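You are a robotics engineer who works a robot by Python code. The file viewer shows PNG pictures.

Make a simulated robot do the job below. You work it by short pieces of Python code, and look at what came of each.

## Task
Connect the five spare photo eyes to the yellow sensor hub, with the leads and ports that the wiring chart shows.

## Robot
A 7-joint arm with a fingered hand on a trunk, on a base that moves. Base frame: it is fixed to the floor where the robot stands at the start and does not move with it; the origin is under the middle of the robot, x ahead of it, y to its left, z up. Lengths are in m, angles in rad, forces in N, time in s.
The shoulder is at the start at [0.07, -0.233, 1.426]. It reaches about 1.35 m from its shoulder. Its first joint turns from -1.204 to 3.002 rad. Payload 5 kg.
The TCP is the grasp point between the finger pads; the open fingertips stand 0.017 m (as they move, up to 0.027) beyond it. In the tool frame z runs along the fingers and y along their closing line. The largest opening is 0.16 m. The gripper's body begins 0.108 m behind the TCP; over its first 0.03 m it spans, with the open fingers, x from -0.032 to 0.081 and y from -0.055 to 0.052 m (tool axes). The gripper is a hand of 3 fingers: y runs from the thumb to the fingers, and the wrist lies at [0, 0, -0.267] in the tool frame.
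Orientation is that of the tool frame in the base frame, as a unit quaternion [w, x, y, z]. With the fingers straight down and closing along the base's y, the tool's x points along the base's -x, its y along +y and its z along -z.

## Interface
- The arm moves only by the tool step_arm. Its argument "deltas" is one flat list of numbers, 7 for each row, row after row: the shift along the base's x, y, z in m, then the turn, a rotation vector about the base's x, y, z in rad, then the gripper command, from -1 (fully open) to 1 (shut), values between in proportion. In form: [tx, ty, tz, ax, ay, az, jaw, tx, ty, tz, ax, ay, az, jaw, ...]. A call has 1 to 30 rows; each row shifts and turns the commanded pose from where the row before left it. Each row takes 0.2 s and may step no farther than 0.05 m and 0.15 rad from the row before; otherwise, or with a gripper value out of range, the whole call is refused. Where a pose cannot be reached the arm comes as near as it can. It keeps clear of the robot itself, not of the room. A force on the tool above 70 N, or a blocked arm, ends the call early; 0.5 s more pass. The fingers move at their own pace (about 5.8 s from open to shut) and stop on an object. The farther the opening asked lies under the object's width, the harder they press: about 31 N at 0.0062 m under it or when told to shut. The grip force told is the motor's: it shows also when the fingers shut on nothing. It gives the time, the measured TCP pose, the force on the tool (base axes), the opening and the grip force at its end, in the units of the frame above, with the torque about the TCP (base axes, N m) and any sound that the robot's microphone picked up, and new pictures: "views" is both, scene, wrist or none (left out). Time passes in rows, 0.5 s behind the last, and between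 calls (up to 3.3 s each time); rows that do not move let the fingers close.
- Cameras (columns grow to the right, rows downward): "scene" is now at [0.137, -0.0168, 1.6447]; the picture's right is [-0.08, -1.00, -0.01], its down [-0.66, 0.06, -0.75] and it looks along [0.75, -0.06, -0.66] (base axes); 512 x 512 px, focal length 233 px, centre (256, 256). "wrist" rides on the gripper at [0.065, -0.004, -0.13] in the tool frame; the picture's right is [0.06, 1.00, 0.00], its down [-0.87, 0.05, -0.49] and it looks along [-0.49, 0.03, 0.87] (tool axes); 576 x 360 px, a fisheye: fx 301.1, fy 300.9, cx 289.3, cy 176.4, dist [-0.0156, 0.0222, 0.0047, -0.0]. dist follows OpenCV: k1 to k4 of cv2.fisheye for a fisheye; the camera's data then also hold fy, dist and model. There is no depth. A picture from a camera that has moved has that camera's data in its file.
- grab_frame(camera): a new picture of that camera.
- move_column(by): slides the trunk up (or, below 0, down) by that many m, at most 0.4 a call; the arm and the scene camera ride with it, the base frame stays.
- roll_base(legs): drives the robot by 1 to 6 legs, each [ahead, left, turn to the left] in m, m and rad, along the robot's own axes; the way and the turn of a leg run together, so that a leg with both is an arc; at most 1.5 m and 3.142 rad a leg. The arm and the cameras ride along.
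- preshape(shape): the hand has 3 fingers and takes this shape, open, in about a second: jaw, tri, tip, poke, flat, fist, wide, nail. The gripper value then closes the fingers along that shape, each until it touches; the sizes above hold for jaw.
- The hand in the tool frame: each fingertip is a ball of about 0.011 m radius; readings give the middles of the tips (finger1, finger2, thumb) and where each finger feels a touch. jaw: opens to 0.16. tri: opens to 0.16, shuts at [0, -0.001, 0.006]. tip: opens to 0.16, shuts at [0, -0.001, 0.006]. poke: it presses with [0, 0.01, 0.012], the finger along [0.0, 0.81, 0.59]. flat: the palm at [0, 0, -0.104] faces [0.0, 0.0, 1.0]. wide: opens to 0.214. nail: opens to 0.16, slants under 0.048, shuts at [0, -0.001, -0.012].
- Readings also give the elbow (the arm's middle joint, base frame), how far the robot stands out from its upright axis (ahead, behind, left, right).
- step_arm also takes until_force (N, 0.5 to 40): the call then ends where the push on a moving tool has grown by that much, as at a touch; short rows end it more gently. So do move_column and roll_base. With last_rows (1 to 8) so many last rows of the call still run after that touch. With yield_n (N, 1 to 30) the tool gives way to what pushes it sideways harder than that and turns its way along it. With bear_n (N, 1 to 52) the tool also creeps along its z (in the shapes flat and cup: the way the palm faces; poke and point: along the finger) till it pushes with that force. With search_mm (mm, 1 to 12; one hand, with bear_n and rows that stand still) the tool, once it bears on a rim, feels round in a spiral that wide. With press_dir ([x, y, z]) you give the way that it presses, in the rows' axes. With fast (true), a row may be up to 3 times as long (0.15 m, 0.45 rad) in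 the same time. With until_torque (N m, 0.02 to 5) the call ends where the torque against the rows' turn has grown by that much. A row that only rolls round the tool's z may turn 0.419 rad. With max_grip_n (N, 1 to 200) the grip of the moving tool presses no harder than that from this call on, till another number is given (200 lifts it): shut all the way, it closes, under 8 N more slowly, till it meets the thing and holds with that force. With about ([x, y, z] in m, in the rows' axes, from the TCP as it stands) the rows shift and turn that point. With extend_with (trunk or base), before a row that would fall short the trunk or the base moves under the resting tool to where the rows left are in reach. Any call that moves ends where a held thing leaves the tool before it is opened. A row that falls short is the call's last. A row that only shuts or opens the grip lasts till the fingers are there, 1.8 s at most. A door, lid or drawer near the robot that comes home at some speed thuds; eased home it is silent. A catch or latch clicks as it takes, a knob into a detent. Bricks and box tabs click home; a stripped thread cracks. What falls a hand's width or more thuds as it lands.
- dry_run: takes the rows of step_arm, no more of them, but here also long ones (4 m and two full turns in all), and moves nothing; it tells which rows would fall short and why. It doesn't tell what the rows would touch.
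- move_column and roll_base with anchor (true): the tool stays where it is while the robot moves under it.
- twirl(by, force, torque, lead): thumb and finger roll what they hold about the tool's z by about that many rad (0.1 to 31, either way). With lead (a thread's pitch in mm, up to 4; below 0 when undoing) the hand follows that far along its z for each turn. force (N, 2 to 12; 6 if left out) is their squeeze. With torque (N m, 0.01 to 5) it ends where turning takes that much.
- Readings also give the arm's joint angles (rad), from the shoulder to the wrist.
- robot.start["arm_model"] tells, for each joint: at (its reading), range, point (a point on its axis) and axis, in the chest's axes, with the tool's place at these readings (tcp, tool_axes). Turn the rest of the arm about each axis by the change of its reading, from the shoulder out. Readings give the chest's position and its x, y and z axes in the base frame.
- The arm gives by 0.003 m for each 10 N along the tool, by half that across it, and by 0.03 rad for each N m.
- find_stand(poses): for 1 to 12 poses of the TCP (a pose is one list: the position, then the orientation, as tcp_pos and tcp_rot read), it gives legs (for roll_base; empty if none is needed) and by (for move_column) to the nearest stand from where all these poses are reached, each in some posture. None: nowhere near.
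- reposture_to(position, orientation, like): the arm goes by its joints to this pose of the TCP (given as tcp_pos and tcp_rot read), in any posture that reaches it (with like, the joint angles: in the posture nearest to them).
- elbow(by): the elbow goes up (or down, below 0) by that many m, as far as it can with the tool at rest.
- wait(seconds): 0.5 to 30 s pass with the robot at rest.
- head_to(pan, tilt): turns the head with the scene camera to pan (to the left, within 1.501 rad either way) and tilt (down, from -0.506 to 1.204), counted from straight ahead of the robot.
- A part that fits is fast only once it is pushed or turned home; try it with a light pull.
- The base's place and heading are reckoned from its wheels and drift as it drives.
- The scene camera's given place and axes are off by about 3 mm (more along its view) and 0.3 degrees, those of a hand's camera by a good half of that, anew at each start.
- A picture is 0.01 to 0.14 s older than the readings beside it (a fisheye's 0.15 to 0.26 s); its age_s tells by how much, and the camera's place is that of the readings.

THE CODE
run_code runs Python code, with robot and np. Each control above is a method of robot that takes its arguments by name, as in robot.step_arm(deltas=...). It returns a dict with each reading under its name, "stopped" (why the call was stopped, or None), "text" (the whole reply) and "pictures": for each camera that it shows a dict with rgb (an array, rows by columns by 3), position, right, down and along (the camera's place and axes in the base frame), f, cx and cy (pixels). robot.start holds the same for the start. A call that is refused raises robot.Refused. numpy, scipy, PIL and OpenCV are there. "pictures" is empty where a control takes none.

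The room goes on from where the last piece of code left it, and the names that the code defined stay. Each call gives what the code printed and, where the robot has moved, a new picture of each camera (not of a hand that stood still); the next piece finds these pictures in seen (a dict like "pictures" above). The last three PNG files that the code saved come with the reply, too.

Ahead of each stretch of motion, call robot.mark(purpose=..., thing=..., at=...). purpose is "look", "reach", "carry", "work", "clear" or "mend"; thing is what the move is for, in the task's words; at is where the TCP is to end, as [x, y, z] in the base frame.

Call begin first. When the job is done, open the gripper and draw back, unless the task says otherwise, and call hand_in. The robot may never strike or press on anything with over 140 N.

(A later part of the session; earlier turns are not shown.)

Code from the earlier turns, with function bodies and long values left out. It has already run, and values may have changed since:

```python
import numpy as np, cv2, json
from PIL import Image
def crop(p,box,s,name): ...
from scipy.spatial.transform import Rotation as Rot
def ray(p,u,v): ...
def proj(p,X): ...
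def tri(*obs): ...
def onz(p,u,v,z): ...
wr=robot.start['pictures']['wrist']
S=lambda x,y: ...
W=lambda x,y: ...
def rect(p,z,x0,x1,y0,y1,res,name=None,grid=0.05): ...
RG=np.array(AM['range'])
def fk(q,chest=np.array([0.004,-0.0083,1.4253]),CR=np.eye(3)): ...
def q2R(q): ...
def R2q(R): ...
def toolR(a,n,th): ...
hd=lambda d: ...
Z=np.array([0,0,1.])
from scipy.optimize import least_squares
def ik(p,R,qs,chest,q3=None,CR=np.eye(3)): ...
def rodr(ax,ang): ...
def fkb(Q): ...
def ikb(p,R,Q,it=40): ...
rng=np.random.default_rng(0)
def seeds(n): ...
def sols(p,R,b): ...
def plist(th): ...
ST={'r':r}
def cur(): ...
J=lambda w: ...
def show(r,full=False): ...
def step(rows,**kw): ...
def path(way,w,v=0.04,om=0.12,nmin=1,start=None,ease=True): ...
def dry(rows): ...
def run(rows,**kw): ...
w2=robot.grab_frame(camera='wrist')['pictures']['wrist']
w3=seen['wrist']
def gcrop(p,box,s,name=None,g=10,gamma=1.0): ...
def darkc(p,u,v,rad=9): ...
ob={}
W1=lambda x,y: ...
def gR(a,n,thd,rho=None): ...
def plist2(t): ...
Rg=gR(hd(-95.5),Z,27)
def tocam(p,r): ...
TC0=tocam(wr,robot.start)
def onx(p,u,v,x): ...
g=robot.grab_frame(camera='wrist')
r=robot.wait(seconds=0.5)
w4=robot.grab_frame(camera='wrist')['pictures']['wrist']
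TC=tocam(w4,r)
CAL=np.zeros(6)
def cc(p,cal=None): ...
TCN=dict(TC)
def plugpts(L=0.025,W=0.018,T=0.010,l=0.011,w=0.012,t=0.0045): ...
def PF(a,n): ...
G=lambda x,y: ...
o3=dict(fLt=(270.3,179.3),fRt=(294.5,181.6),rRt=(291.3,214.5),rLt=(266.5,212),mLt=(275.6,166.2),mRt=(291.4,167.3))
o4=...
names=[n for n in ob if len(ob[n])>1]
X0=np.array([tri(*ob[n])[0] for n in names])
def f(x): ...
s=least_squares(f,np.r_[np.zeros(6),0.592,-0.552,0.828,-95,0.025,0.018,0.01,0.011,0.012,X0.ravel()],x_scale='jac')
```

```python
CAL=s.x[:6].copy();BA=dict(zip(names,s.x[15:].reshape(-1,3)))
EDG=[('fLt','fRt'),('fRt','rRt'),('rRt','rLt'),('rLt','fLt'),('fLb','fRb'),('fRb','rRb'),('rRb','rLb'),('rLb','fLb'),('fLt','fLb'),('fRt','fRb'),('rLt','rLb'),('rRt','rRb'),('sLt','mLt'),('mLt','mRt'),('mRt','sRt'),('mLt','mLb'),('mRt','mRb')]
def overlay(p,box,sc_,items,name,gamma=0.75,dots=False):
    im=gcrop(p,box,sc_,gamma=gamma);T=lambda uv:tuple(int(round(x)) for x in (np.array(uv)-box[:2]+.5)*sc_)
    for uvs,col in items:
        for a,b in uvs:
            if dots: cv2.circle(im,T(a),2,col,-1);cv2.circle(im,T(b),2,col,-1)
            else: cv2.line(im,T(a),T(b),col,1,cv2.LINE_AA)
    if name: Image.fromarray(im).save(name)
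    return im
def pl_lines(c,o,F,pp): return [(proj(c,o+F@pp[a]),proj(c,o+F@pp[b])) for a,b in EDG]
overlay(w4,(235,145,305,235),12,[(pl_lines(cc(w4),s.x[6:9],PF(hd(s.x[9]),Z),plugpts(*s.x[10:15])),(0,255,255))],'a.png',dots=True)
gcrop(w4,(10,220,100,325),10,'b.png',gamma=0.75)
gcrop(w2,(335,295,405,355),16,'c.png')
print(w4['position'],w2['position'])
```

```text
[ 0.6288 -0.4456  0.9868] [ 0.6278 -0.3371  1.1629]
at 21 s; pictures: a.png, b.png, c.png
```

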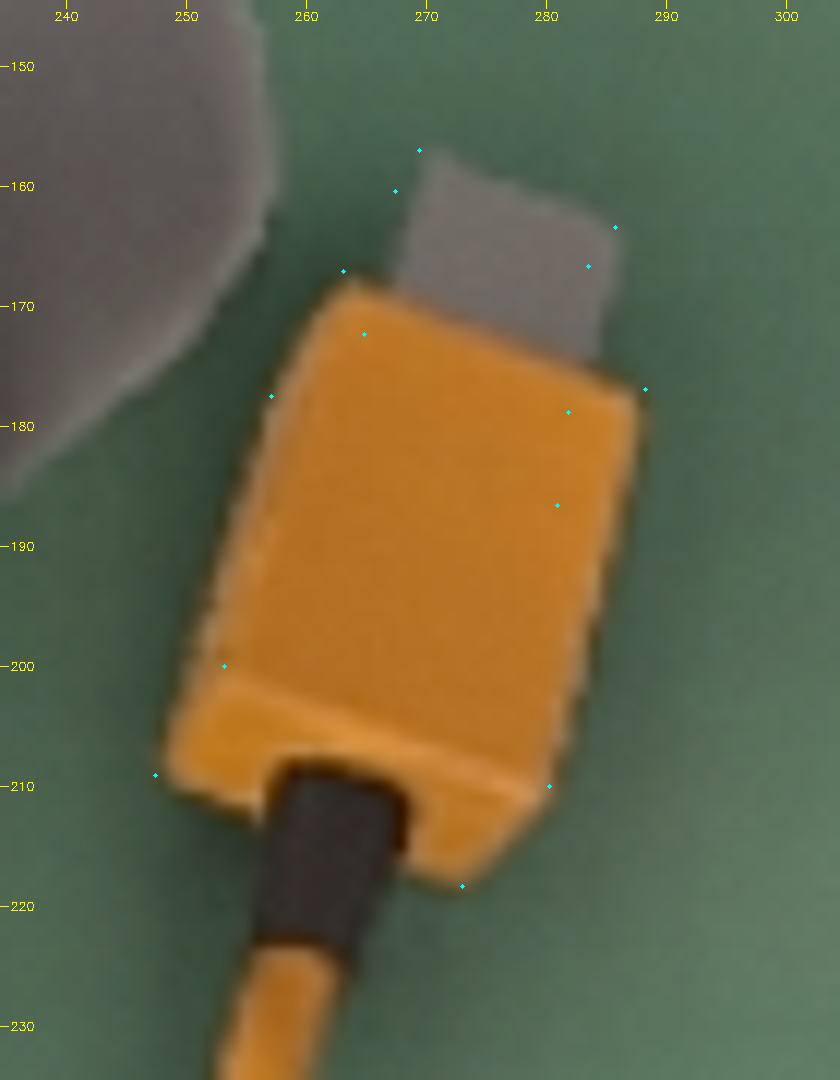

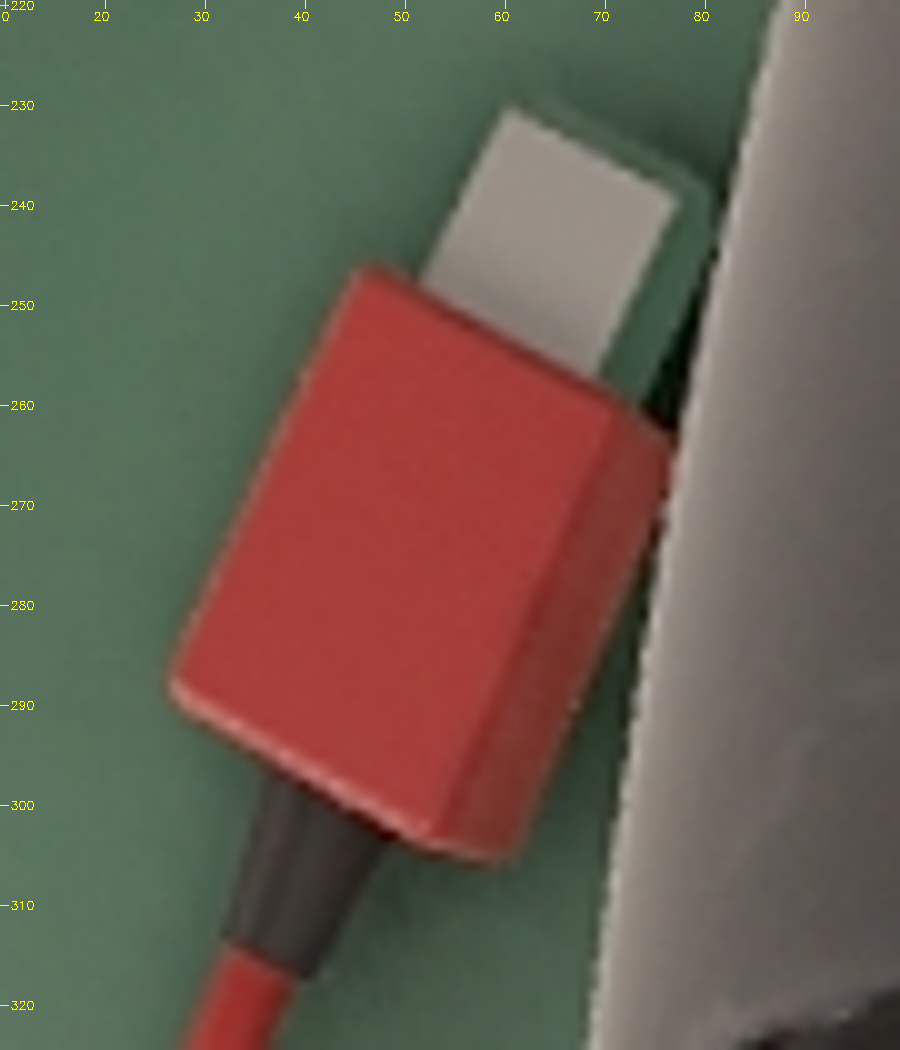

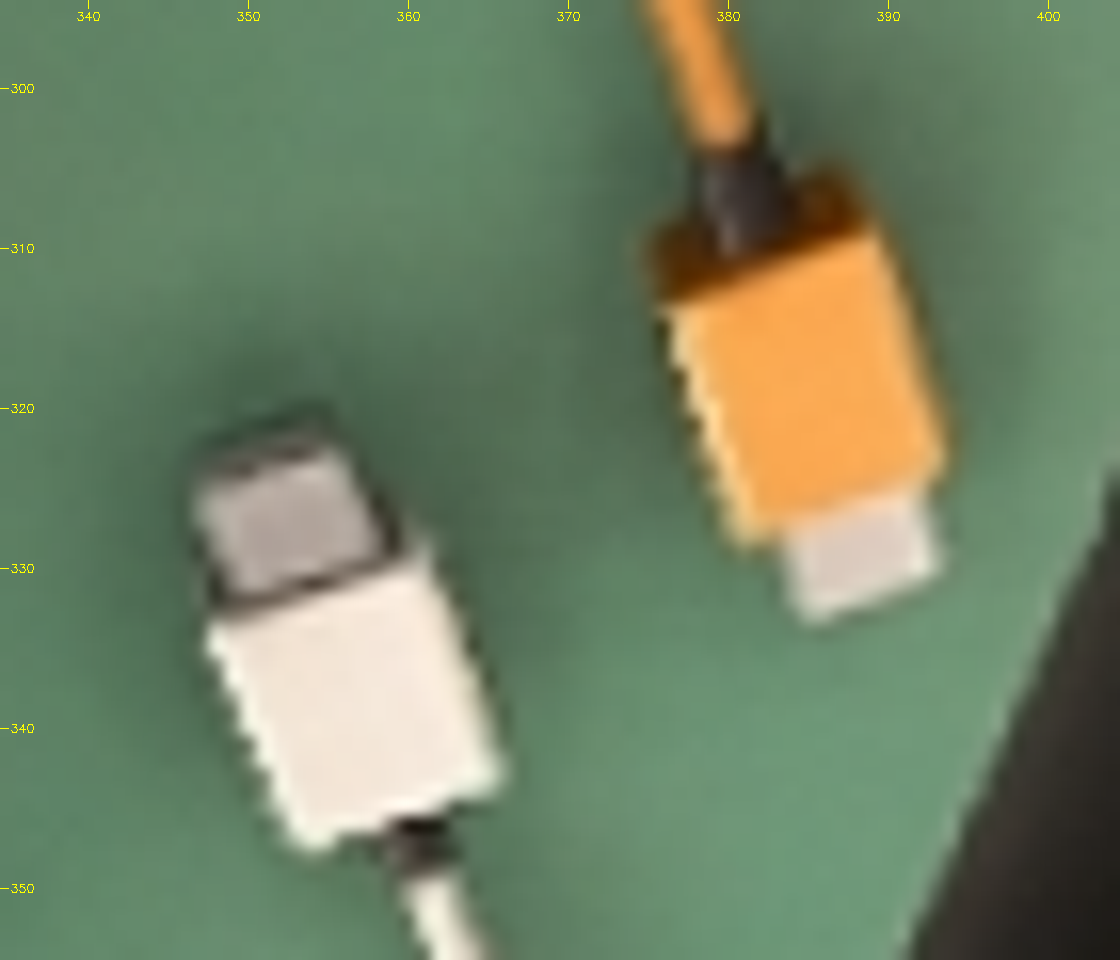

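```python
SE=np.c_[rng.uniform(-1,1.3,50),rng.uniform(1.0,1.9,50),np.zeros(50),rng.uniform(1,1.9,50),rng.uniform(-1.4,.5,50),rng.uniform(-1,1,50),rng.uniform(-1.2,2.2,50)]
SE[:,2]=-1.1-SE[:,0]+rng.uniform(-.3,.8,50)
PL=plist2(23);PL.pop('bkL');PL.pop('blL')
print(list(PL))
for h in (0.455,0.7,0.9):
  for bx,by in ((0.0,0.276),(0.0,0.42),(0.12,0.3),(0.15,0.42),(0.2,0.52),(-0.05,0.18)):
    b=(bx,by,h,1.53);o=[]
    for n,(p,R) in PL.items():
        Q,m,P=sols(p,R,b);k=(Q[:,1]>0.8)&(abs(Q[:,5])<1.5) if len(m) else [];o.append(m[k].max() if np.any(k) else -1)
    print(b,np.round(o,2))
```

```text
['orR', 'rdR', 'blR', 'whR', 'bkR', 'orL', 'L2', 'exit', 'gate', 'p6']
(0.0, 0.276, 0.455, 1.53) [ 0.15  0.08 -1.   -1.   -1.    0.91 -1.    0.76  0.95  0.97]
(0.0, 0.42, 0.455, 1.53) [ 0.46  0.52  0.04 -1.   -1.    0.7  -1.   -1.    0.99  0.32]
(0.12, 0.3, 0.455, 1.53) [ 0.18  0.08 -1.   -1.   -1.    0.75  0.57  0.89  0.82  0.87]
(0.15, 0.42, 0.455, 1.53) [ 0.46  0.24 -1.   -1.   -1.    0.48 -1.    0.53  0.79  0.8 ]
(0.2, 0.52, 0.455, 1.53) [ 0.73  0.48  0.08 -1.   -1.    0.33 -1.   -1.    0.79  0.29]
(-0.05, 0.18, 0.455, 1.53) [ 0.06  0.04 -1.   -1.   -1.    1.04  0.62  0.91  0.81  0.98]
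(0.0, 0.276, 0.7, 1.53) [ 0.33  0.2   0.02 -1.   -1.    0.4  -1.    0.6   0.77  0.86]
(0.0, 0.42, 0.7, 1.53) [ 0.6   0.43  0.13  0.   -1.    0.21 -1.   -1.    0.85 -1.  ]
(0.12, 0.3, 0.7, 1.53) [ 0.39  0.21  0.   -1.   -1.    0.27  0.1   0.57  0.69  0.64]
(0.15, 0.42, 0.7, 1.53) [ 0.66  0.45  0.11  0.   -1.    0.01 -1.    0.2   0.77  0.32]
(0.2, 0.52, 0.7, 1.53) [ 0.87  0.66  0.26  0.04 -1.   -1.   -1.   -1.    0.68 -1.  ]
(-0.05, 0.18, 0.7, 1.53) [ 0.16  0.11 -1.   -1.   -1.    0.61  0.58  0.91  0.84  0.89]
(0.0, 0.276, 0.9, 1.53) [ 0.52  0.36  0.09  0.   -1.    0.09 -1.    0.17  0.77  0.49]
(0.0, 0.42, 0.9, 1.53) [ 0.76  0.59  0.25  0.07  0.02  0.04 -1.   -1.    0.71 -1.  ]
(0.12, 0.3, 0.9, 1.53) [ 0.59  0.41  0.12  0.03  0.    0.   -1.    0.31  0.77  0.36]
(0.15, 0.42, 0.9, 1.53) [ 0.79  0.64  0.27  0.1   0.   -1.   -1.   -1.    0.55  0.09]
(0.2, 0.52, 0.9, 1.53) [ 0.72  0.82  0.46  0.21  0.09 -1.   -1.   -1.    0.33 -1.  ]
(-0.05, 0.18, 0.9, 1.53) [ 0.34  0.22  0.02 -1.   -1.    0.26  0.17  0.59  0.73  0.7 ]
at 21 s; pictures: none, as the robot has not moved
```

```python
SE=np.c_[rng.uniform(-0.3,1.5,60),rng.uniform(0.4,1.5,60),rng.uniform(-2.2,0.3,60),rng.uniform(1,1.9,60),rng.uniform(-1.4,.5,60),rng.uniform(-1,1,60),rng.uniform(-1.2,2.2,60)]
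PL['L3']=([0.68,-0.2,0.84],gR(hd(90),Z,23))
print(list(PL))
for h in (0.1,):
  for bx in (0.0,0.14,0.28):
   for by in (0.35,0.45,0.55,0.7):
    b=(bx,by,h,1.53);o=[]
    for n,(p,R) in PL.items():
        Q,m,P=sols(p,R,b);k=(Q[:,2]<0.5)&(abs(Q[:,5])<1.6) if len(m) else [];o.append(m[k].max() if np.any(k) else -1)
    print(b,np.round(o,2))
qn=np.array(r['joint angles'])
for b in [(0.004,0.276,0.455,1.425),(0.004,0.276,0.455,1.475),(0.004,0.276,0.455,1.53),(0.1,0.38,0.455,1.425),(0.14,0.42,0.455,1.425),(0.14,0.42,0.3,1.425),(0.14,0.42,0.3,1.35)]:
    CR=Rot.from_rotvec([0,0,b[2]]).as_matrix();ch=np.array([b[0],b[1],b[3]]);p,R=PL['orR']
    Q,e,P=ikb(CR.T@(np.array(p)-ch),CR.T@R,qn[None],200);print(b,Q.round(2),e)
```

```text
['orR', 'rdR', 'blR', 'whR', 'bkR', 'orL', 'L2', 'exit', 'gate', 'p6', 'L3']
(0.0, 0.35, 0.1, 1.53) [ 0.47  0.17 -1.   -1.   -1.    0.9  -1.   -1.    0.77  0.66  0.58]
(0.0, 0.45, 0.1, 1.53) [ 0.66  0.51  0.16 -1.   -1.    0.67 -1.   -1.    0.77 -1.   -1.  ]
(0.0, 0.55, 0.1, 1.53) [ 0.79  0.71  0.17  0.03 -1.   -1.   -1.   -1.    0.51 -1.   -1.  ]
(0.0, 0.7, 0.1, 1.53) [-1.   -1.    0.67  0.16  0.04 -1.   -1.   -1.   -1.   -1.   -1.  ]
(0.14, 0.35, 0.1, 1.53) [ 0.42  0.22 -1.   -1.   -1.    0.99  0.47  0.8   0.82  0.97  0.75]
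(0.14, 0.45, 0.1, 1.53) [ 0.59  0.47  0.09 -1.   -1.    0.8  -1.    0.11  0.84  0.69  0.5 ]
(0.14, 0.55, 0.1, 1.53) [ 0.86  0.69  0.23 -1.   -1.    0.55 -1.   -1.    0.84 -1.   -1.  ]
(0.14, 0.7, 0.1, 1.53) [ 0.6   0.67  0.5   0.16  0.   -1.   -1.   -1.    0.36 -1.   -1.  ]
(0.28, 0.35, 0.1, 1.53) [ 0.42  0.21 -1.   -1.   -1.    0.92  0.62  0.98  0.75  0.93  0.84]
(0.28, 0.45, 0.1, 1.53) [ 0.58  0.45  0.08 -1.   -1.    0.83  0.41  0.75  0.93  1.    0.61]
(0.28, 0.55, 0.1, 1.53) [ 0.9   0.65  0.21 -1.   -1.    0.63 -1.   -1.    0.97  0.52 -1.  ]
(0.28, 0.7, 0.1, 1.53) [ 0.86  0.94  0.54  0.21  0.   -1.   -1.   -1.    0.84 -1.   -1.  ]
(0.004, 0.276, 0.455, 1.425) [[-1.15  1.97  0.03  1.65 -1.26 -0.57 -0.63]] [0.5393]
(0.004, 0.276, 0.455, 1.475) [[-1.15  2.03  0.03  1.61 -1.18 -0.52 -0.59]] [0.7986]
(0.004, 0.276, 0.455, 1.53) [[-1.15  2.09  0.04  1.58 -1.11 -0.49 -0.54]] [1.0509]
(0.1, 0.38, 0.455, 1.425) [[-1.15  1.6  -0.07  1.58 -1.24 -0.88 -0.93]] [0.]
(0.14, 0.42, 0.455, 1.425) [[-0.94  1.65 -0.45  1.57 -1.06 -0.83 -0.94]] [0.]
(0.14, 0.42, 0.3, 1.425) [[-1.15  1.73  0.09  1.59 -1.18 -0.88 -0.97]] [0.3632]
(0.14, 0.42, 0.3, 1.35) [[-0.81  1.79 -0.42  1.69 -1.21 -0.85 -0.95]] [0.]
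at 21 s; pictures: none, as the robot has not moved
```

```python
robot.mark(purpose='reach',thing='orange lead, first plug',at=[0.592,-0.496,0.98])
r=robot.move_column(by=0.105);ST['r']=r;show(r)
def legto(x,y,h):
    x0,y0,h0=ST['r']['robot x, y, heading'];dh=h-h0;a=-(h0+dh/2);k=np.sinc(dh/2/np.pi)
    d=np.array([[np.cos(a),-np.sin(a)],[np.sin(a),np.cos(a)]])@[x-x0,y-y0]/k
    return [float(d[0]),float(d[1]),float(dh)]
r=robot.roll_base(legs=[legto(0.265,0.455,0.15)]);ST['r']=r;show(r);print(r['robot x, y, heading'],r['chest position'])
def base():
    r=ST['r'];c=r['chest position'];a=r['chest axes'][0];return (c[0],c[1],np.arctan2(a[1],a[0]),c[2])
Rg=gR(hd(-95.3),Z,23)
Q,m,P=sols([0.594,-0.53,0.89],Rg,base())
for i in np.argsort(-m)[:8]: print(Q[i].round(2),P[i,3].round(2),round(m[i],2))
```

```text
t: 23.0; stopped: None; tcp_pos: [0.5949, -0.5333, 0.9793]; tcp_rot: [0.437, 0.677, -0.522, 0.278]; wrist_force: [0.5, 0.3, 0.6]; moment: [0.01, 0.01, -0.01]; width: 0.0272; finger_force: 0.1; joint angles: [-1.112, 1.686, 0.103, 1.682, -1.489, -0.771, -0.789]; elbow: [0.475, -0.3624, 1.5266]; fingertips: [[0.0143, 0.0248, 0.0059], [-0.015, 0.0249, 0.0065], [0.0001, -0.026, 0.005]]
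t: 25.8; stopped: None; tcp_pos: [0.5974, -0.4976, 0.9777]; tcp_rot: [-0.474, -0.59, 0.619, -0.21]; wrist_force: [-0.6, 0.2, 0.0]; moment: [-0.01, 0.03, -0.02]; width: 0.0272; finger_force: 0.2; joint angles: [-1.112, 1.688, 0.103, 1.684, -1.489, -0.77, -0.785]; elbow: [0.5366, -0.2974, 1.5275]; fingertips: [[0.0143, 0.0248, 0.0059], [-0.015, 0.0249, 0.0065], [0.0001, -0.026, 0.005]]
[0.2693, 0.4547, 0.146] [0.275, 0.4504, 1.5278]
[-0.32  0.26  0.77  1.6   0.94 -0.73  1.49] [0.26 0.05 1.01] 0.53
[-0.36  0.3   0.71  1.59  0.97 -0.77  1.54] [0.25 0.03 1.02] 0.5
[ 0.66  0.06  1.93  1.65  0.09 -0.32  0.52] [0.71 0.22 1.08] 0.46
[-0.46  0.4   0.58  1.58  1.04 -0.87  1.67] [ 0.22 -0.03  1.06] 0.43
[ 0.54  0.02  1.8   1.65  0.2  -0.33  0.63] [0.66 0.23 1.05] 0.43
[-0.73  1.39 -0.22  1.58 -1.03 -1.28 -1.48] [ 0.41 -0.31  1.43] 0.42
[ 0.2   0.01  1.4   1.64  0.5  -0.42  0.95] [0.5  0.21 0.98] 0.41
[-0.74  0.79  0.2   1.58  1.08 -1.24  2.24] [ 0.2  -0.2   1.22] 0.39
at 26 s; pictures: scene, wrist
```

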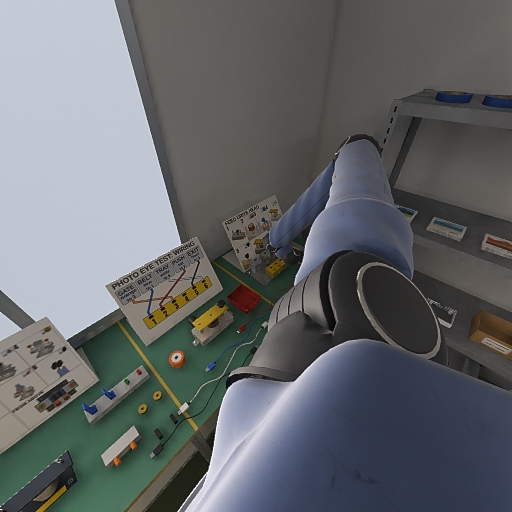

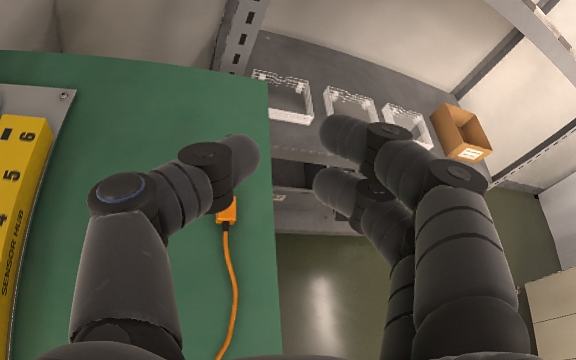

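```python
w5=seen['wrist']
def chest():
    r=ST['r'];return np.array(r['chest position']),np.array(r['chest axes']).T
def ikc(p,R,qs,qpref=None,wt=0.02):
    ch,CR=chest();qpref=qs if qpref is None else qpref
    def f(q):
        a,B,_=fk(q,ch,CR);return np.r_[(a-p)*5,Rot.from_matrix(B@R.T).as_rotvec(),wt*(q-qpref)]
    s=least_squares(f,np.clip(qs,RG[:,0]+1e-3,RG[:,1]-1e-3),bounds=(RG[:,0],RG[:,1]));return s.x,np.linalg.norm(s.fun[:6])
pre=np.array([0.594,-0.528,0.885])
qn=np.array(r['joint angles'])
for j1 in (-0.8,-0.4,0,0.3,0.6,0.9):
    q,e=ikc(pre,Rg,np.array([j1,1.3,-1.1-j1,1.55,-1.,-1.,-1.2]),wt=np.array([0.1,.001,.001,.001,.001,.001,.001]))
    tr=np.array([fk(qn+(q-qn)*t,*chest())[0] for t in np.linspace(0,1,11)])
    print(q.round(2),round(e,4),fk(q,*chest())[2][3].round(2),tr.min(0),tr.max(0))
print(dry(path([(pre,Rg),(pre-[0,0,0.05],Rg)],0.028)))
c=cc(w5);print(onz(c,64.5,96.5,BA['scr'][2])-BA['scr'],onz(c,*darkc(w5,6,134,8),BA['p6'][2])-BA['p6'])
```

```text
[-0.8   1.37 -0.13  1.58 -1.01 -1.3  -1.54] 0.0 [ 0.4  -0.31  1.42] [ 0.594  -0.5298  0.885 ] [ 0.5967 -0.4917  0.985 ]
[-0.4   1.45 -0.63  1.57 -1.09 -1.22 -1.33] 0.0 [ 0.45 -0.31  1.44] [ 0.5801 -0.5374  0.885 ] [ 0.5945 -0.4917  0.985 ]
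[ 0.    1.48 -1.08  1.57 -1.11 -1.18 -1.25] 0.0 [ 0.48 -0.31  1.44] [ 0.5656 -0.5412  0.885 ] [ 0.5945 -0.4917  0.985 ]
[ 0.3   1.48 -1.42  1.57 -1.12 -1.16 -1.21] 0.0 [ 0.49 -0.31  1.45] [ 0.5538 -0.5421  0.885 ] [ 0.5945 -0.4917  0.985 ]
[ 0.6   1.48 -1.75  1.57 -1.12 -1.14 -1.17] 0.0 [ 0.5  -0.3   1.45] [ 0.5404 -0.5411  0.885 ] [ 0.5945 -0.4917  0.9859]
[ 0.9   1.46 -2.09  1.57 -1.12 -1.11 -1.12] 0.0 [ 0.52 -0.3   1.45] [ 0.5232 -0.5372  0.8839] [ 0.5945 -0.4917  0.9864]
would fall short: row 1, 2, 3, 4 (row 1: joint 1 at its end (1 is at the shoulder); short by 0.028 m and 0.087 rad; another posture of the arm reaches the last pose; with extend_with the robot looks for a place from which the rows are in reach)
fingertips at the last pose, as now bent (base frame): [[0.573, -0.541, 0.856], [0.563, -0.53, 0.83], [0.616, -0.531, 0.827]]
[0.0021 0.0044 0.    ] [0.0044 0.0025 0.    ]
at 26 s; pictures: scene, wrist
```

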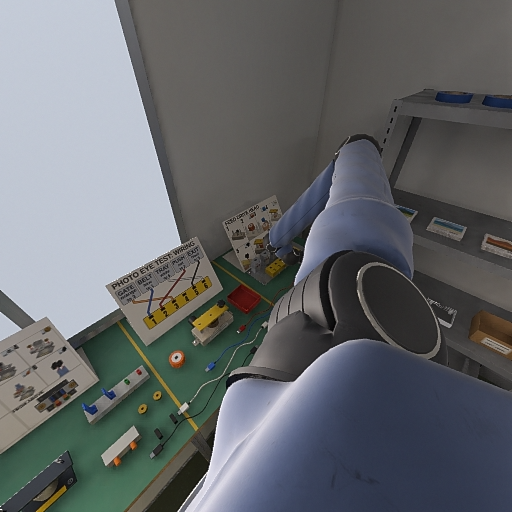

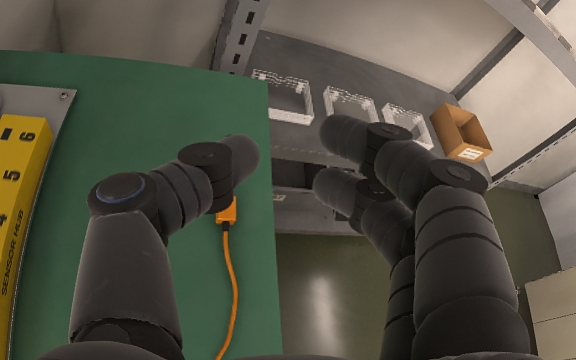

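```python
pre=np.array([0.596,-0.526,0.875])
robot.mark(purpose='reach',thing='orange lead, first plug',at=pre.tolist())
r=robot.reposture_to(position=pre.tolist(),orientation=R2q(Rg),like=[0.4,1.46,-1.53,1.57,-1.12,-1.15,-1.2]);ST['r']=r;show(r)
print(Rot.from_matrix(cur()[1]@Rg.T).as_rotvec(),r['chest position'])
```

```text
t: 32.8; stopped: None; tcp_pos: [0.5967, -0.5261, 0.8741]; tcp_rot: [0.467, 0.665, -0.506, 0.29]; wrist_force: [-0.1, 0.0, 0.4]; moment: [-0.01, 0.03, -0.02]; width: 0.0272; finger_force: 0.1; joint angles: [0.368, 1.47, -1.487, 1.571, -1.15, -1.162, -1.168]; elbow: [0.4952, -0.302, 1.4416]; fingertips: [[0.0143, 0.0248, 0.0059], [-0.015, 0.0249, 0.0065], [0.0001, -0.026, 0.005]]
[ 0.0054 -0.0022 -0.003 ] [0.2744, 0.4488, 1.5279]
at 33 s; pictures: scene, wrist
```

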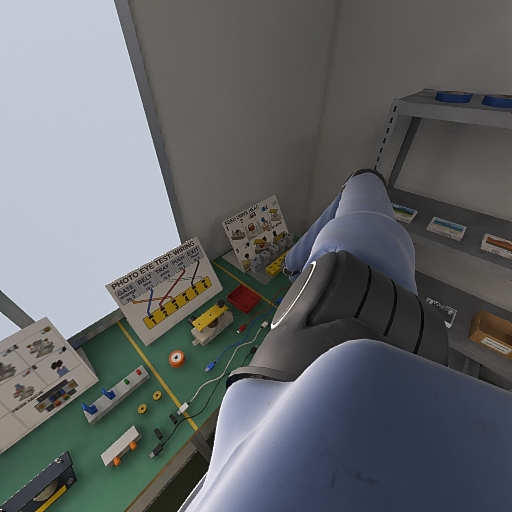

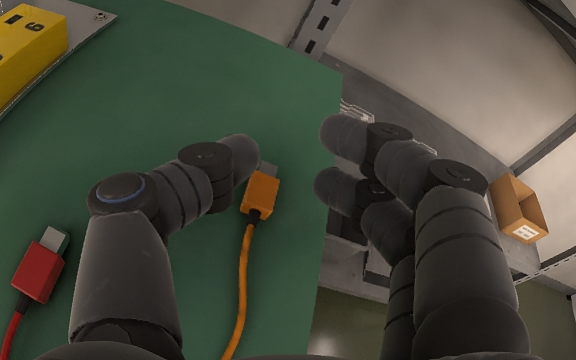

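```python
def grab(): return robot.grab_frame(camera='wrist')['pictures']['wrist']
w6=grab();print(tocam(w6,r)['position'])
gcrop(w6,(220,140,320,240),11,'a.png',gamma=0.75)
gcrop(w6,(0,215,90,320),10,'b.png',gamma=0.75)
```

```text
[ 0.0649 -0.0037 -0.1318]
at 33 s; pictures: a.png, b.png
```

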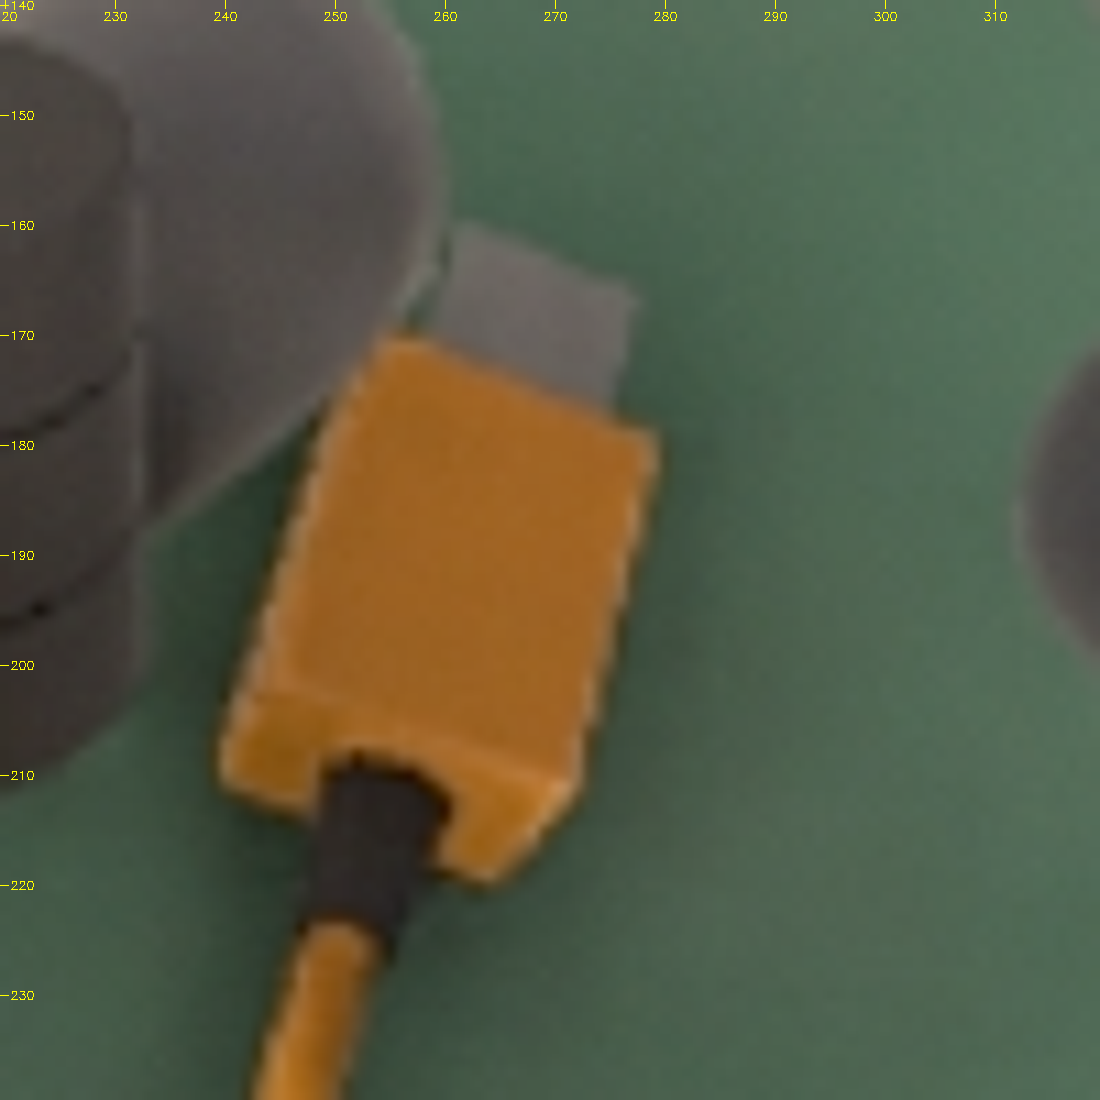

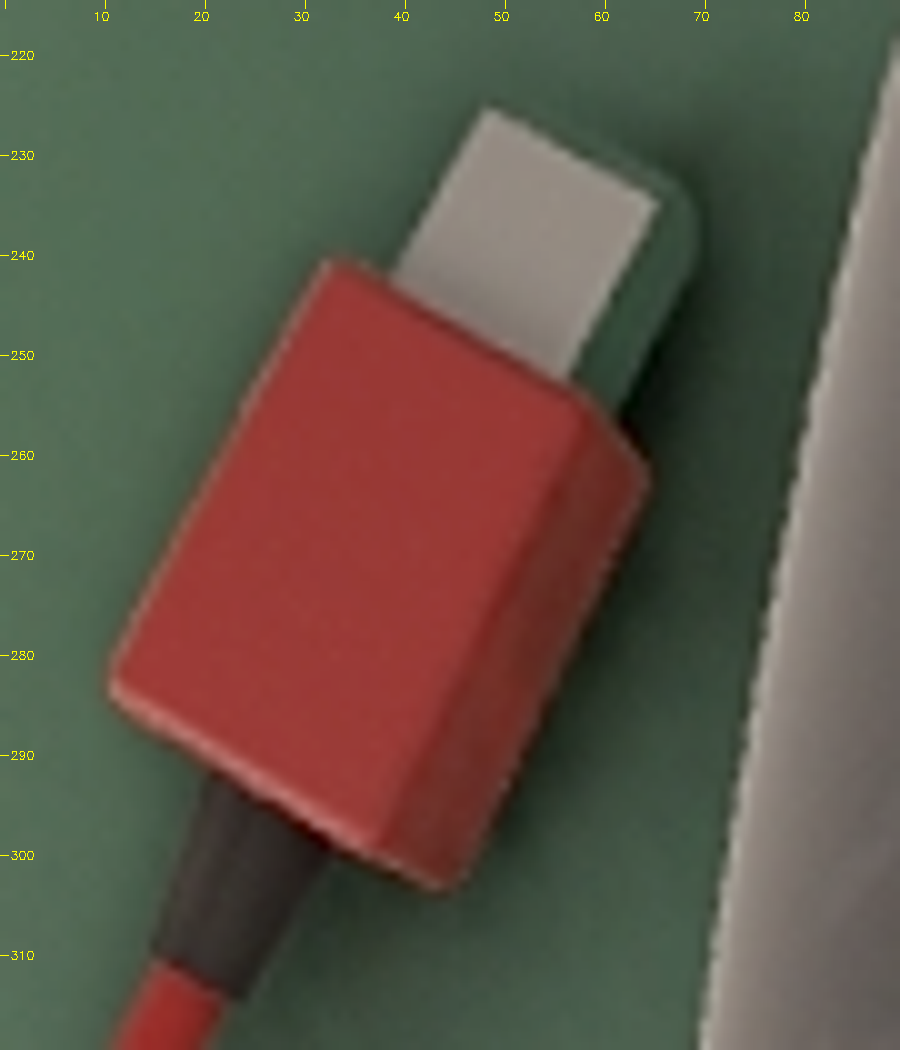

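```python
def CG(box,s): return lambda x,y:(box[0]+x/s-.5,box[1]+y/s-.5)
G=CG((220,140),11);oo=dict(fLt=G(388,327),fRt=G(662,434),rRt=G(579,792),rLb=G(215,785),rRb=G(490,890),mLt=G(460,218),mRt=G(641,291),boot=G(347,945))
G=CG((0,215),10);orr=dict(fLt=G(331,252),fRt=G(590,392),fRb=G(655,470),rRb=G(450,900),rRt=G(375,853),rLt=G(103,692),mLt=G(487,105),mRt=G(658,203),boot=G(195,975))
def f(x):
    pp=plugpts(*x[7:12],t=0.007);c=cc(w6);e=[[(x[8]-0.018)*1e4]]
    for o,y in((oo,x[0:3]),(orr,x[3:6])):
        for k,uv in o.items(): e.append(proj(c,np.r_[y[:2],x[6]]+PF(hd(y[2]),Z)@pp[k])-uv)
    return np.concatenate(e)
s=least_squares(f,[0.59,-0.55,-95,0.7,-0.47,-95,0.825,0.025,0.018,0.012,0.012,0.012],x_scale='jac');print(s.x,s.fun.round(1))
```

```text
[  0.5933  -0.5529 -95.532    0.7062  -0.4638 -96.0904   0.8207   0.0267   0.018    0.0127   0.012    0.0124] [-0.1 -0.1 -0.3 -0.2 -0.1 -0.7  0.4  0.1 -0.1  0.8 -0.   0.   0.4 -0.2  0.4  0.2 -0.6 -0.4 -0.3 -0.   0.4 -0.1 -0.2  0.5 -0.1 -0.4  0.4 -0.7  0.2
  0.1  0.   0.5 -0.3  0.5 -0.3]
at 33 s; pictures: none, as the robot has not moved
```

```python
PP=plugpts(0.0263,0.0177,0.0124,0.0118,0.0122,0.007)
def fitflat(p,o,z=None,x0=(0.6,-0.5,-95)):
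    c=cc(p)
    def f(x): return np.concatenate([proj(c,np.r_[x[:2],x[3] if z is None else z]+PF(hd(x[2]),Z)@PP[k])-uv for k,uv in o.items()])
    k=list(o)[0];g=onz(c,*o[k],0.828)
    s=least_squares(f,[g[0],g[1],x0[2],0.823],x_scale=[.001,.001,1,.001]);return s.x,np.round(np.sqrt(np.mean(s.fun**2)),2)
PIN=np.array([-0.0077,-0.0001,0.0057])
def gR2(a,n,thd): return gR(a,n,thd)@Rot.from_rotvec([-0.03,0,0]).as_matrix()
def grasp_pose(xy,h,zt,d=0.020,thd=23):
    R=gR2(hd(h),Z,thd);P=np.r_[xy,zt+0.011]-d*hd(h);return P-R@PIN,R
x,e=fitflat(w6,oo);print(x,e)
ZT=0.817
pg,Rg=grasp_pose(x[:2],x[2],ZT);print(pg)
robot.mark(purpose='reach',thing='orange lead, first plug',at=pg.tolist())
r=run(path([(pg+[0,0,0.014],Rg)],0.019,v=0.008));show(r)
print(cur()[0]-pg,Rot.from_matrix(cur()[1]@Rg.T).as_rotvec())
```

```text
[  0.5941  -0.5505 -95.5593   0.8241] 0.34
[ 0.5991 -0.5284  0.8368]
t: 33.9; stopped: None; tcp_pos: [0.5983, -0.5283, 0.8519]; tcp_rot: [0.48, 0.658, -0.506, 0.283]; wrist_force: [-0.1, 1.0, 0.9]; moment: [0.0, 0.01, 0.02]; width: 0.0184; finger_force: 0.0; joint angles: [0.361, 1.41, -1.478, 1.492, -1.185, -1.155, -1.152]; elbow: [0.5018, -0.2964, 1.4095]; fingertips: [[0.0143, 0.0195, 0.0049], [-0.0152, 0.0188, 0.006], [0.0002, -0.02, 0.0035]]; joints allow a turn about the tool's z of: [4.363, -1.92]
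[-0.0008  0.0001  0.0151] [-0.0016  0.0042  0.0061]
at 34 s; pictures: scene, wrist
```

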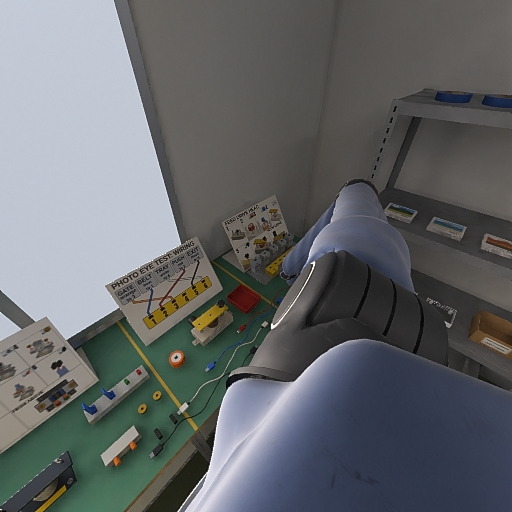

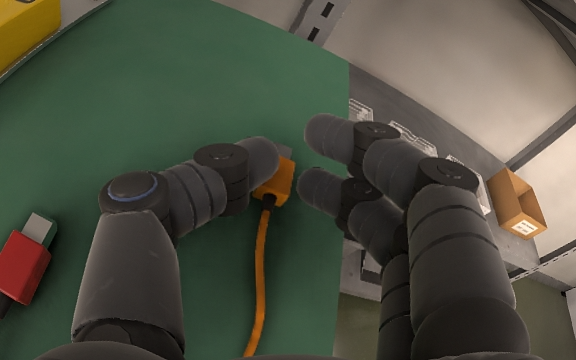

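```python
w7=grab()
overlay(w7,(225,125,335,225),11,[(pl_lines(cc(w7),np.r_[x[:2],x[3]],PF(hd(x[2]),Z),PP),(0,255,255))],'a.png',dots=True,gamma=0.6)
def tipsw():
    p,R=cur();return np.array(ST['r']['fingertips'])@R.T+p
print((tipsw()-np.r_[x[:2],x[3]])@PF(hd(x[2]),Z))
```

```text
[[-0.0105  0.011   0.045 ]
 [-0.0202  0.0211  0.019 ]
 [-0.0215 -0.0207  0.0198]]
at 34 s; pictures: a.png
```

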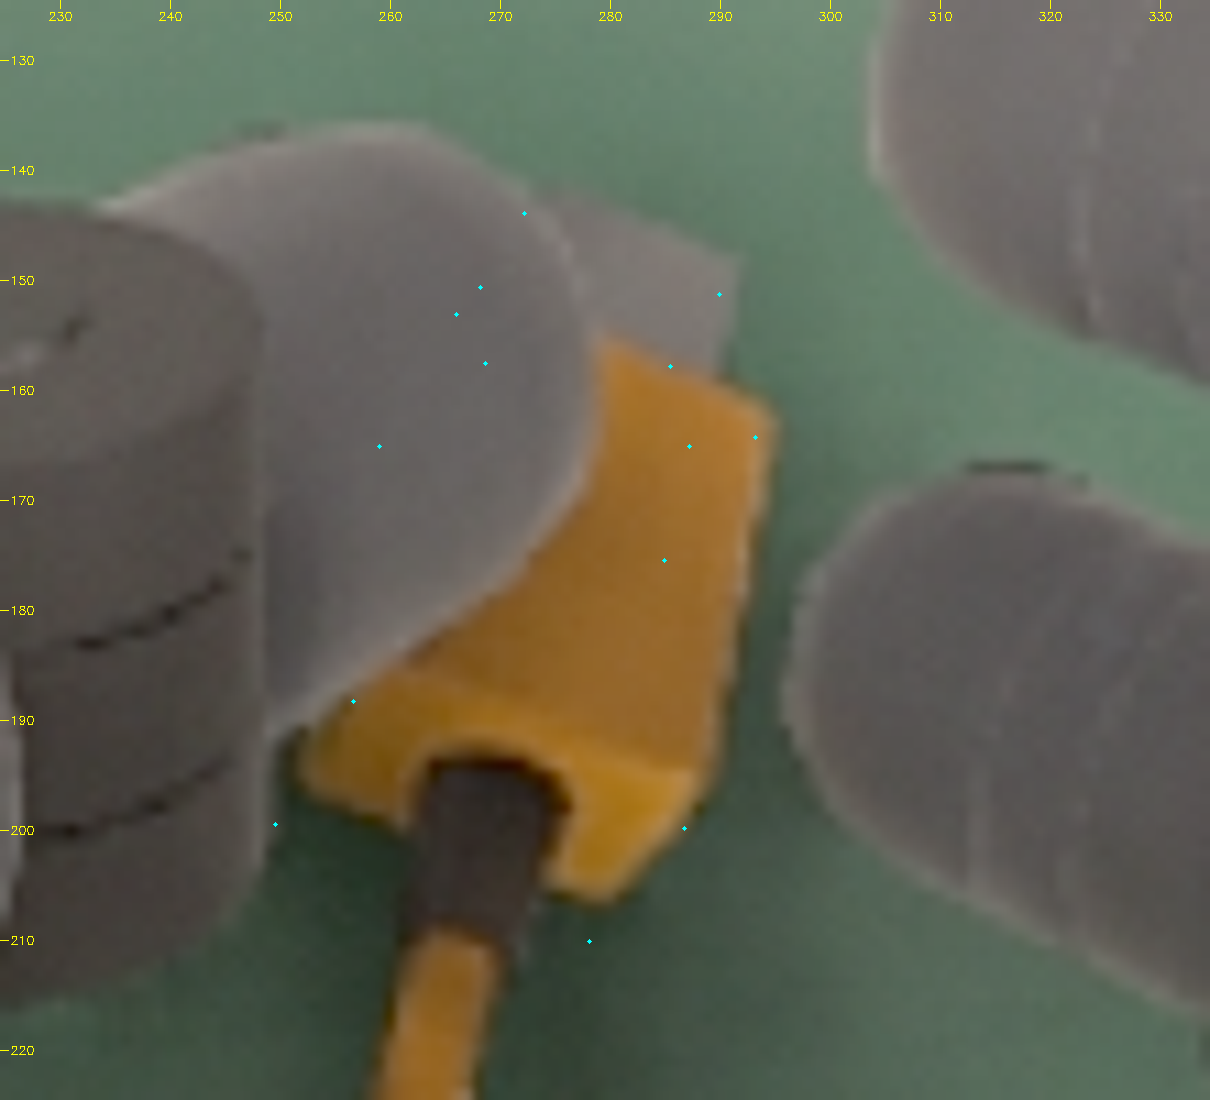

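```python
G=CG((225,125),11);o7=dict(fRt=G(782,408),rRt=G(712,780),rLb=G(293,780),rRb=G(607,908),mRt=G(745,256),boot=G(452,945))
print(fitflat(w7,o7),fitflat(w7,o7,0.824),tocam(w7,r)['position'])
for z in (0.82,0.824,0.828,0.832): print(z,fitflat(w7,o7,z),fitflat(w6,oo,z))
print(w6['position'],w7['position'])
```

```text
(array([  0.5936,  -0.5516, -96.5336,   0.8265]), np.float64(0.38)) (array([  0.5928,  -0.5534, -96.462 ,   0.823 ]), np.float64(0.52)) [ 0.065  -0.0037 -0.1314]
0.82 (array([  0.5914,  -0.5564, -96.3503,   0.823 ]), np.float64(0.98)) (array([  0.5931,  -0.5532, -95.4551,   0.823 ]), np.float64(0.6))
0.824 (array([  0.5928,  -0.5534, -96.462 ,   0.823 ]), np.float64(0.52)) (array([  0.5941,  -0.5505, -95.5577,   0.823 ]), np.float64(0.34))
0.828 (array([  0.5941,  -0.5505, -96.5794,   0.823 ]), np.float64(0.45)) (array([  0.595 ,  -0.5479, -95.6652,   0.823 ]), np.float64(0.61))
0.832 (array([  0.5955,  -0.5476, -96.703 ,   0.823 ]), np.float64(0.92)) (array([  0.5959,  -0.5453, -95.778 ,   0.823 ]), np.float64(1.1))
[ 0.6324 -0.4315  0.9807] [ 0.638  -0.4332  0.9562]
at 34 s; pictures: none, as the robot has not moved
```

```python
rows=[[0,-0.0005,-0.004,0,0,-0.005,J(0.019)],[0,-0.0005,-0.004,0,0,-0.005,J(0.019)]]+[[0,0,-0.001,0,0,0,J(0.019)]]*12
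r=step(rows,until_force=4);show(r);print(r['text'])
print(tipsw())
w8=grab();gcrop(w8,(235,110,345,210),11,'a.png',gamma=0.6);
```

```text
t: 35.8; stopped: stopped in row 7: the force on the tool changed by as much as was asked; the commanded pose now lies on the row's line, as far along as the tool got; tcp_pos: [0.5986, -0.5287, 0.8416]; tcp_rot: [0.482, 0.655, -0.51, 0.281]; wrist_force: [-0.9, 0.8, 1.4]; moment: [0.0, 0.0, 0.06]; width: 0.0182; finger_force: 0.1; joint angles: [0.36, 1.393, -1.478, 1.464, -1.169, -1.147, -1.164]; elbow: [0.5065, -0.2932, 1.3998]; fingertips: [[0.0146, 0.0206, 0.0062], [-0.0152, 0.0188, 0.006], [0.0005, -0.021, 0.0043]]; touch: [None, None, [-0.0075, -0.0231, 0.019]]; joints allow a turn about the tool's z of: [4.363, -1.92]; stopped in row 7: the force on the tool changed by as much as was asked; the commanded pose now lies on the row's line, as far along as the tool got
t: 35.8
tcp_pos: [0.5986, -0.5287, 0.8416]
tcp_rot: [0.482, 0.655, -0.51, 0.281]
wrist_force: [-0.9, 0.8, 1.4]
moment: [0.0, 0.0, 0.06]
width: 0.0182
finger_force: 0.1
shape: tip
fingertips: [[0.0146, 0.0206, 0.0062], [-0.0152, 0.0188, 0.006], [0.0005, -0.021, 0.0043]]
touch: [-, -, [-0.0075, -0.0231, 0.019]]
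joint angles: [0.36, 1.393, -1.478, 1.464, -1.169, -1.147, -1.164]
elbow: [0.5065, -0.2932, 1.3998]
joints allow a turn about the tool's z of: [4.363, -1.92]
trunk travel left (down, up): [-0.919, 0.021]
robot x, y, heading: [0.269, 0.4546, 0.146]
stands out: [0.372, 0.28, 0.28, 1.054]
chest position: [0.2742, 0.4491, 1.5279]
chest axes: [[0.9888, 0.1496, -0.0014], [-0.1495, 0.9887, 0.0067], [0.0024, -0.0064, 1.0]]
head pan, tilt: [-1.1, 0.721]
stopped in row 7: the force on the tool changed by as much as was asked; the commanded pose now lies on the row's line, as far along as the tool got
[[ 0.5832 -0.5405  0.8589]
 [ 0.5753 -0.5285  0.8328]
 [ 0.6179 -0.5325  0.8332]]
at 36 s; pictures: scene, wrist, a.png
```

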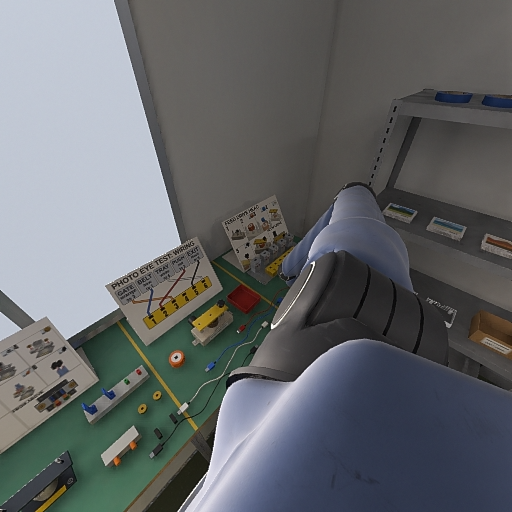

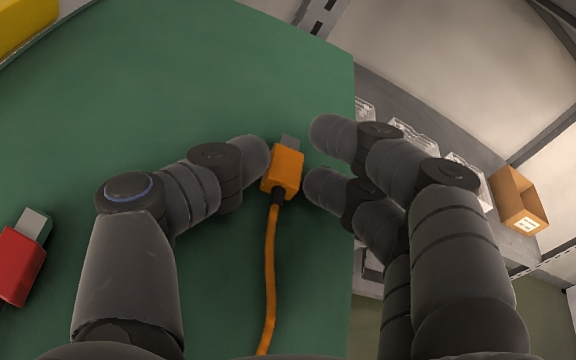

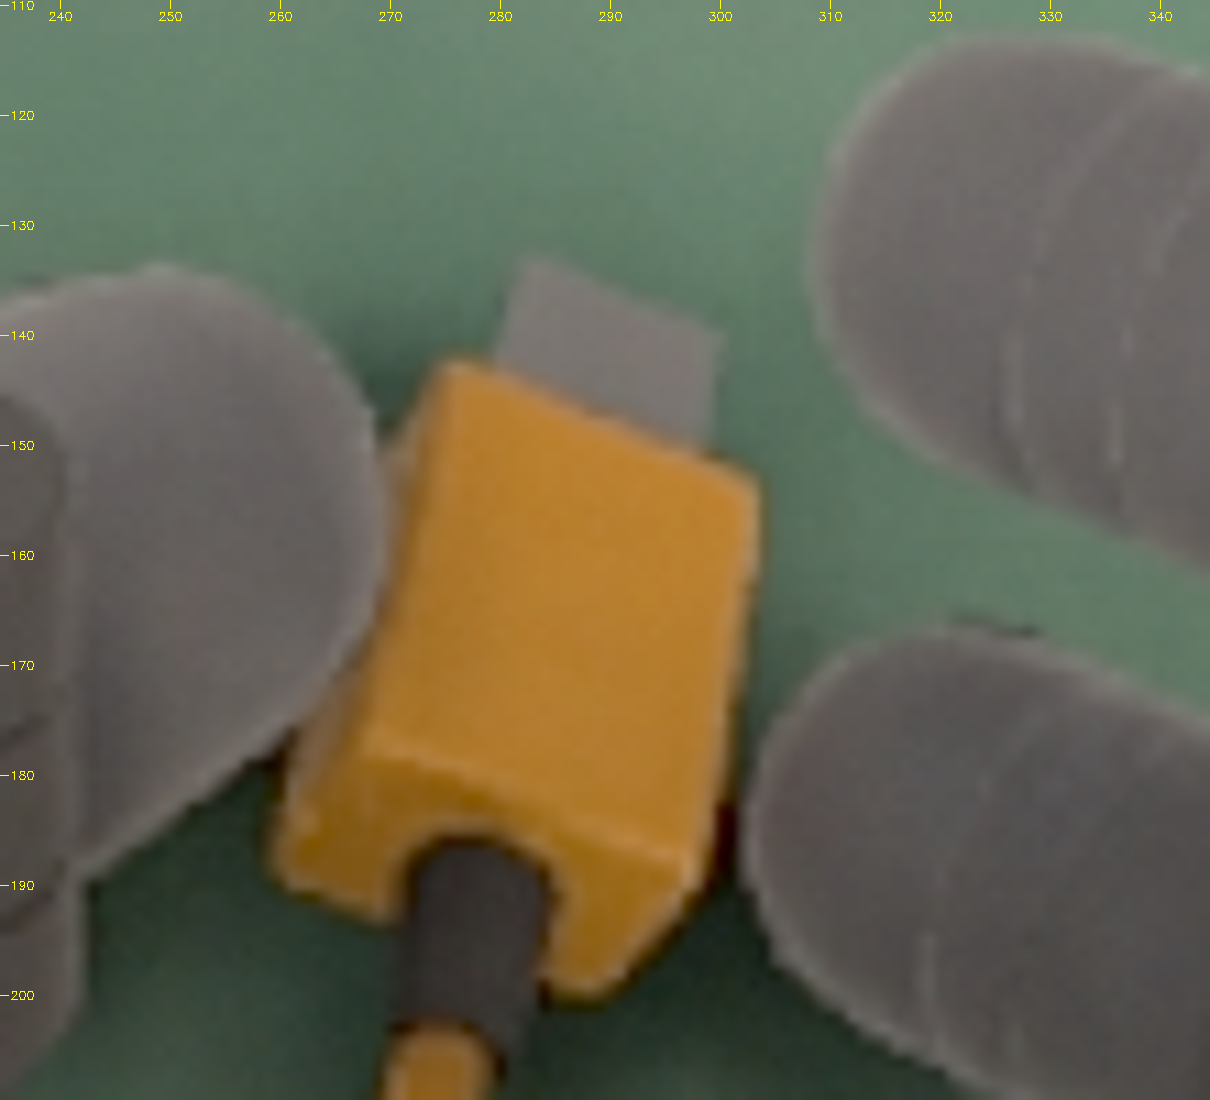

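```python
ZT=0.8213
r=step([[0,0,-0.0008,0,0,0,J(0.019)],[0,0,0,0,0,0,1],[0,0,0,0,0,0,1],[0,0,0,0,0,0,1]],max_grip_n=18);show(r);print(tipsw())
w9=grab();gcrop(w9,(235,110,345,210),11,'a.png',gamma=0.6);
```

```text
t: 38.6; stopped: None; tcp_pos: [0.5974, -0.5294, 0.8405]; tcp_rot: [0.481, 0.657, -0.508, 0.281]; wrist_force: [0.2, 0.2, -0.2]; moment: [-0.02, -0.01, -0.03]; width: 0.0054; finger_force: 7.8; joint angles: [0.358, 1.393, -1.478, 1.466, -1.169, -1.147, -1.164]; elbow: [0.5065, -0.2932, 1.3998]; mean force: [-0.09, 0.09, 0.41]; fingertips: [[0.0145, 0.0027, 0.004], [-0.0153, 0.0167, 0.0073], [0.0006, -0.0154, 0.0039]]; touch: [None, [-0.0114, 0.0099, 0.006], [-0.0041, -0.0066, 0.005]]; joints allow a turn about the tool's z of: [4.363, -1.92]
[[ 0.5991 -0.5389  0.8524]
 [ 0.5759 -0.5304  0.8304]
 [ 0.6116 -0.5329  0.8342]]
at 39 s; pictures: scene, wrist, a.png
```

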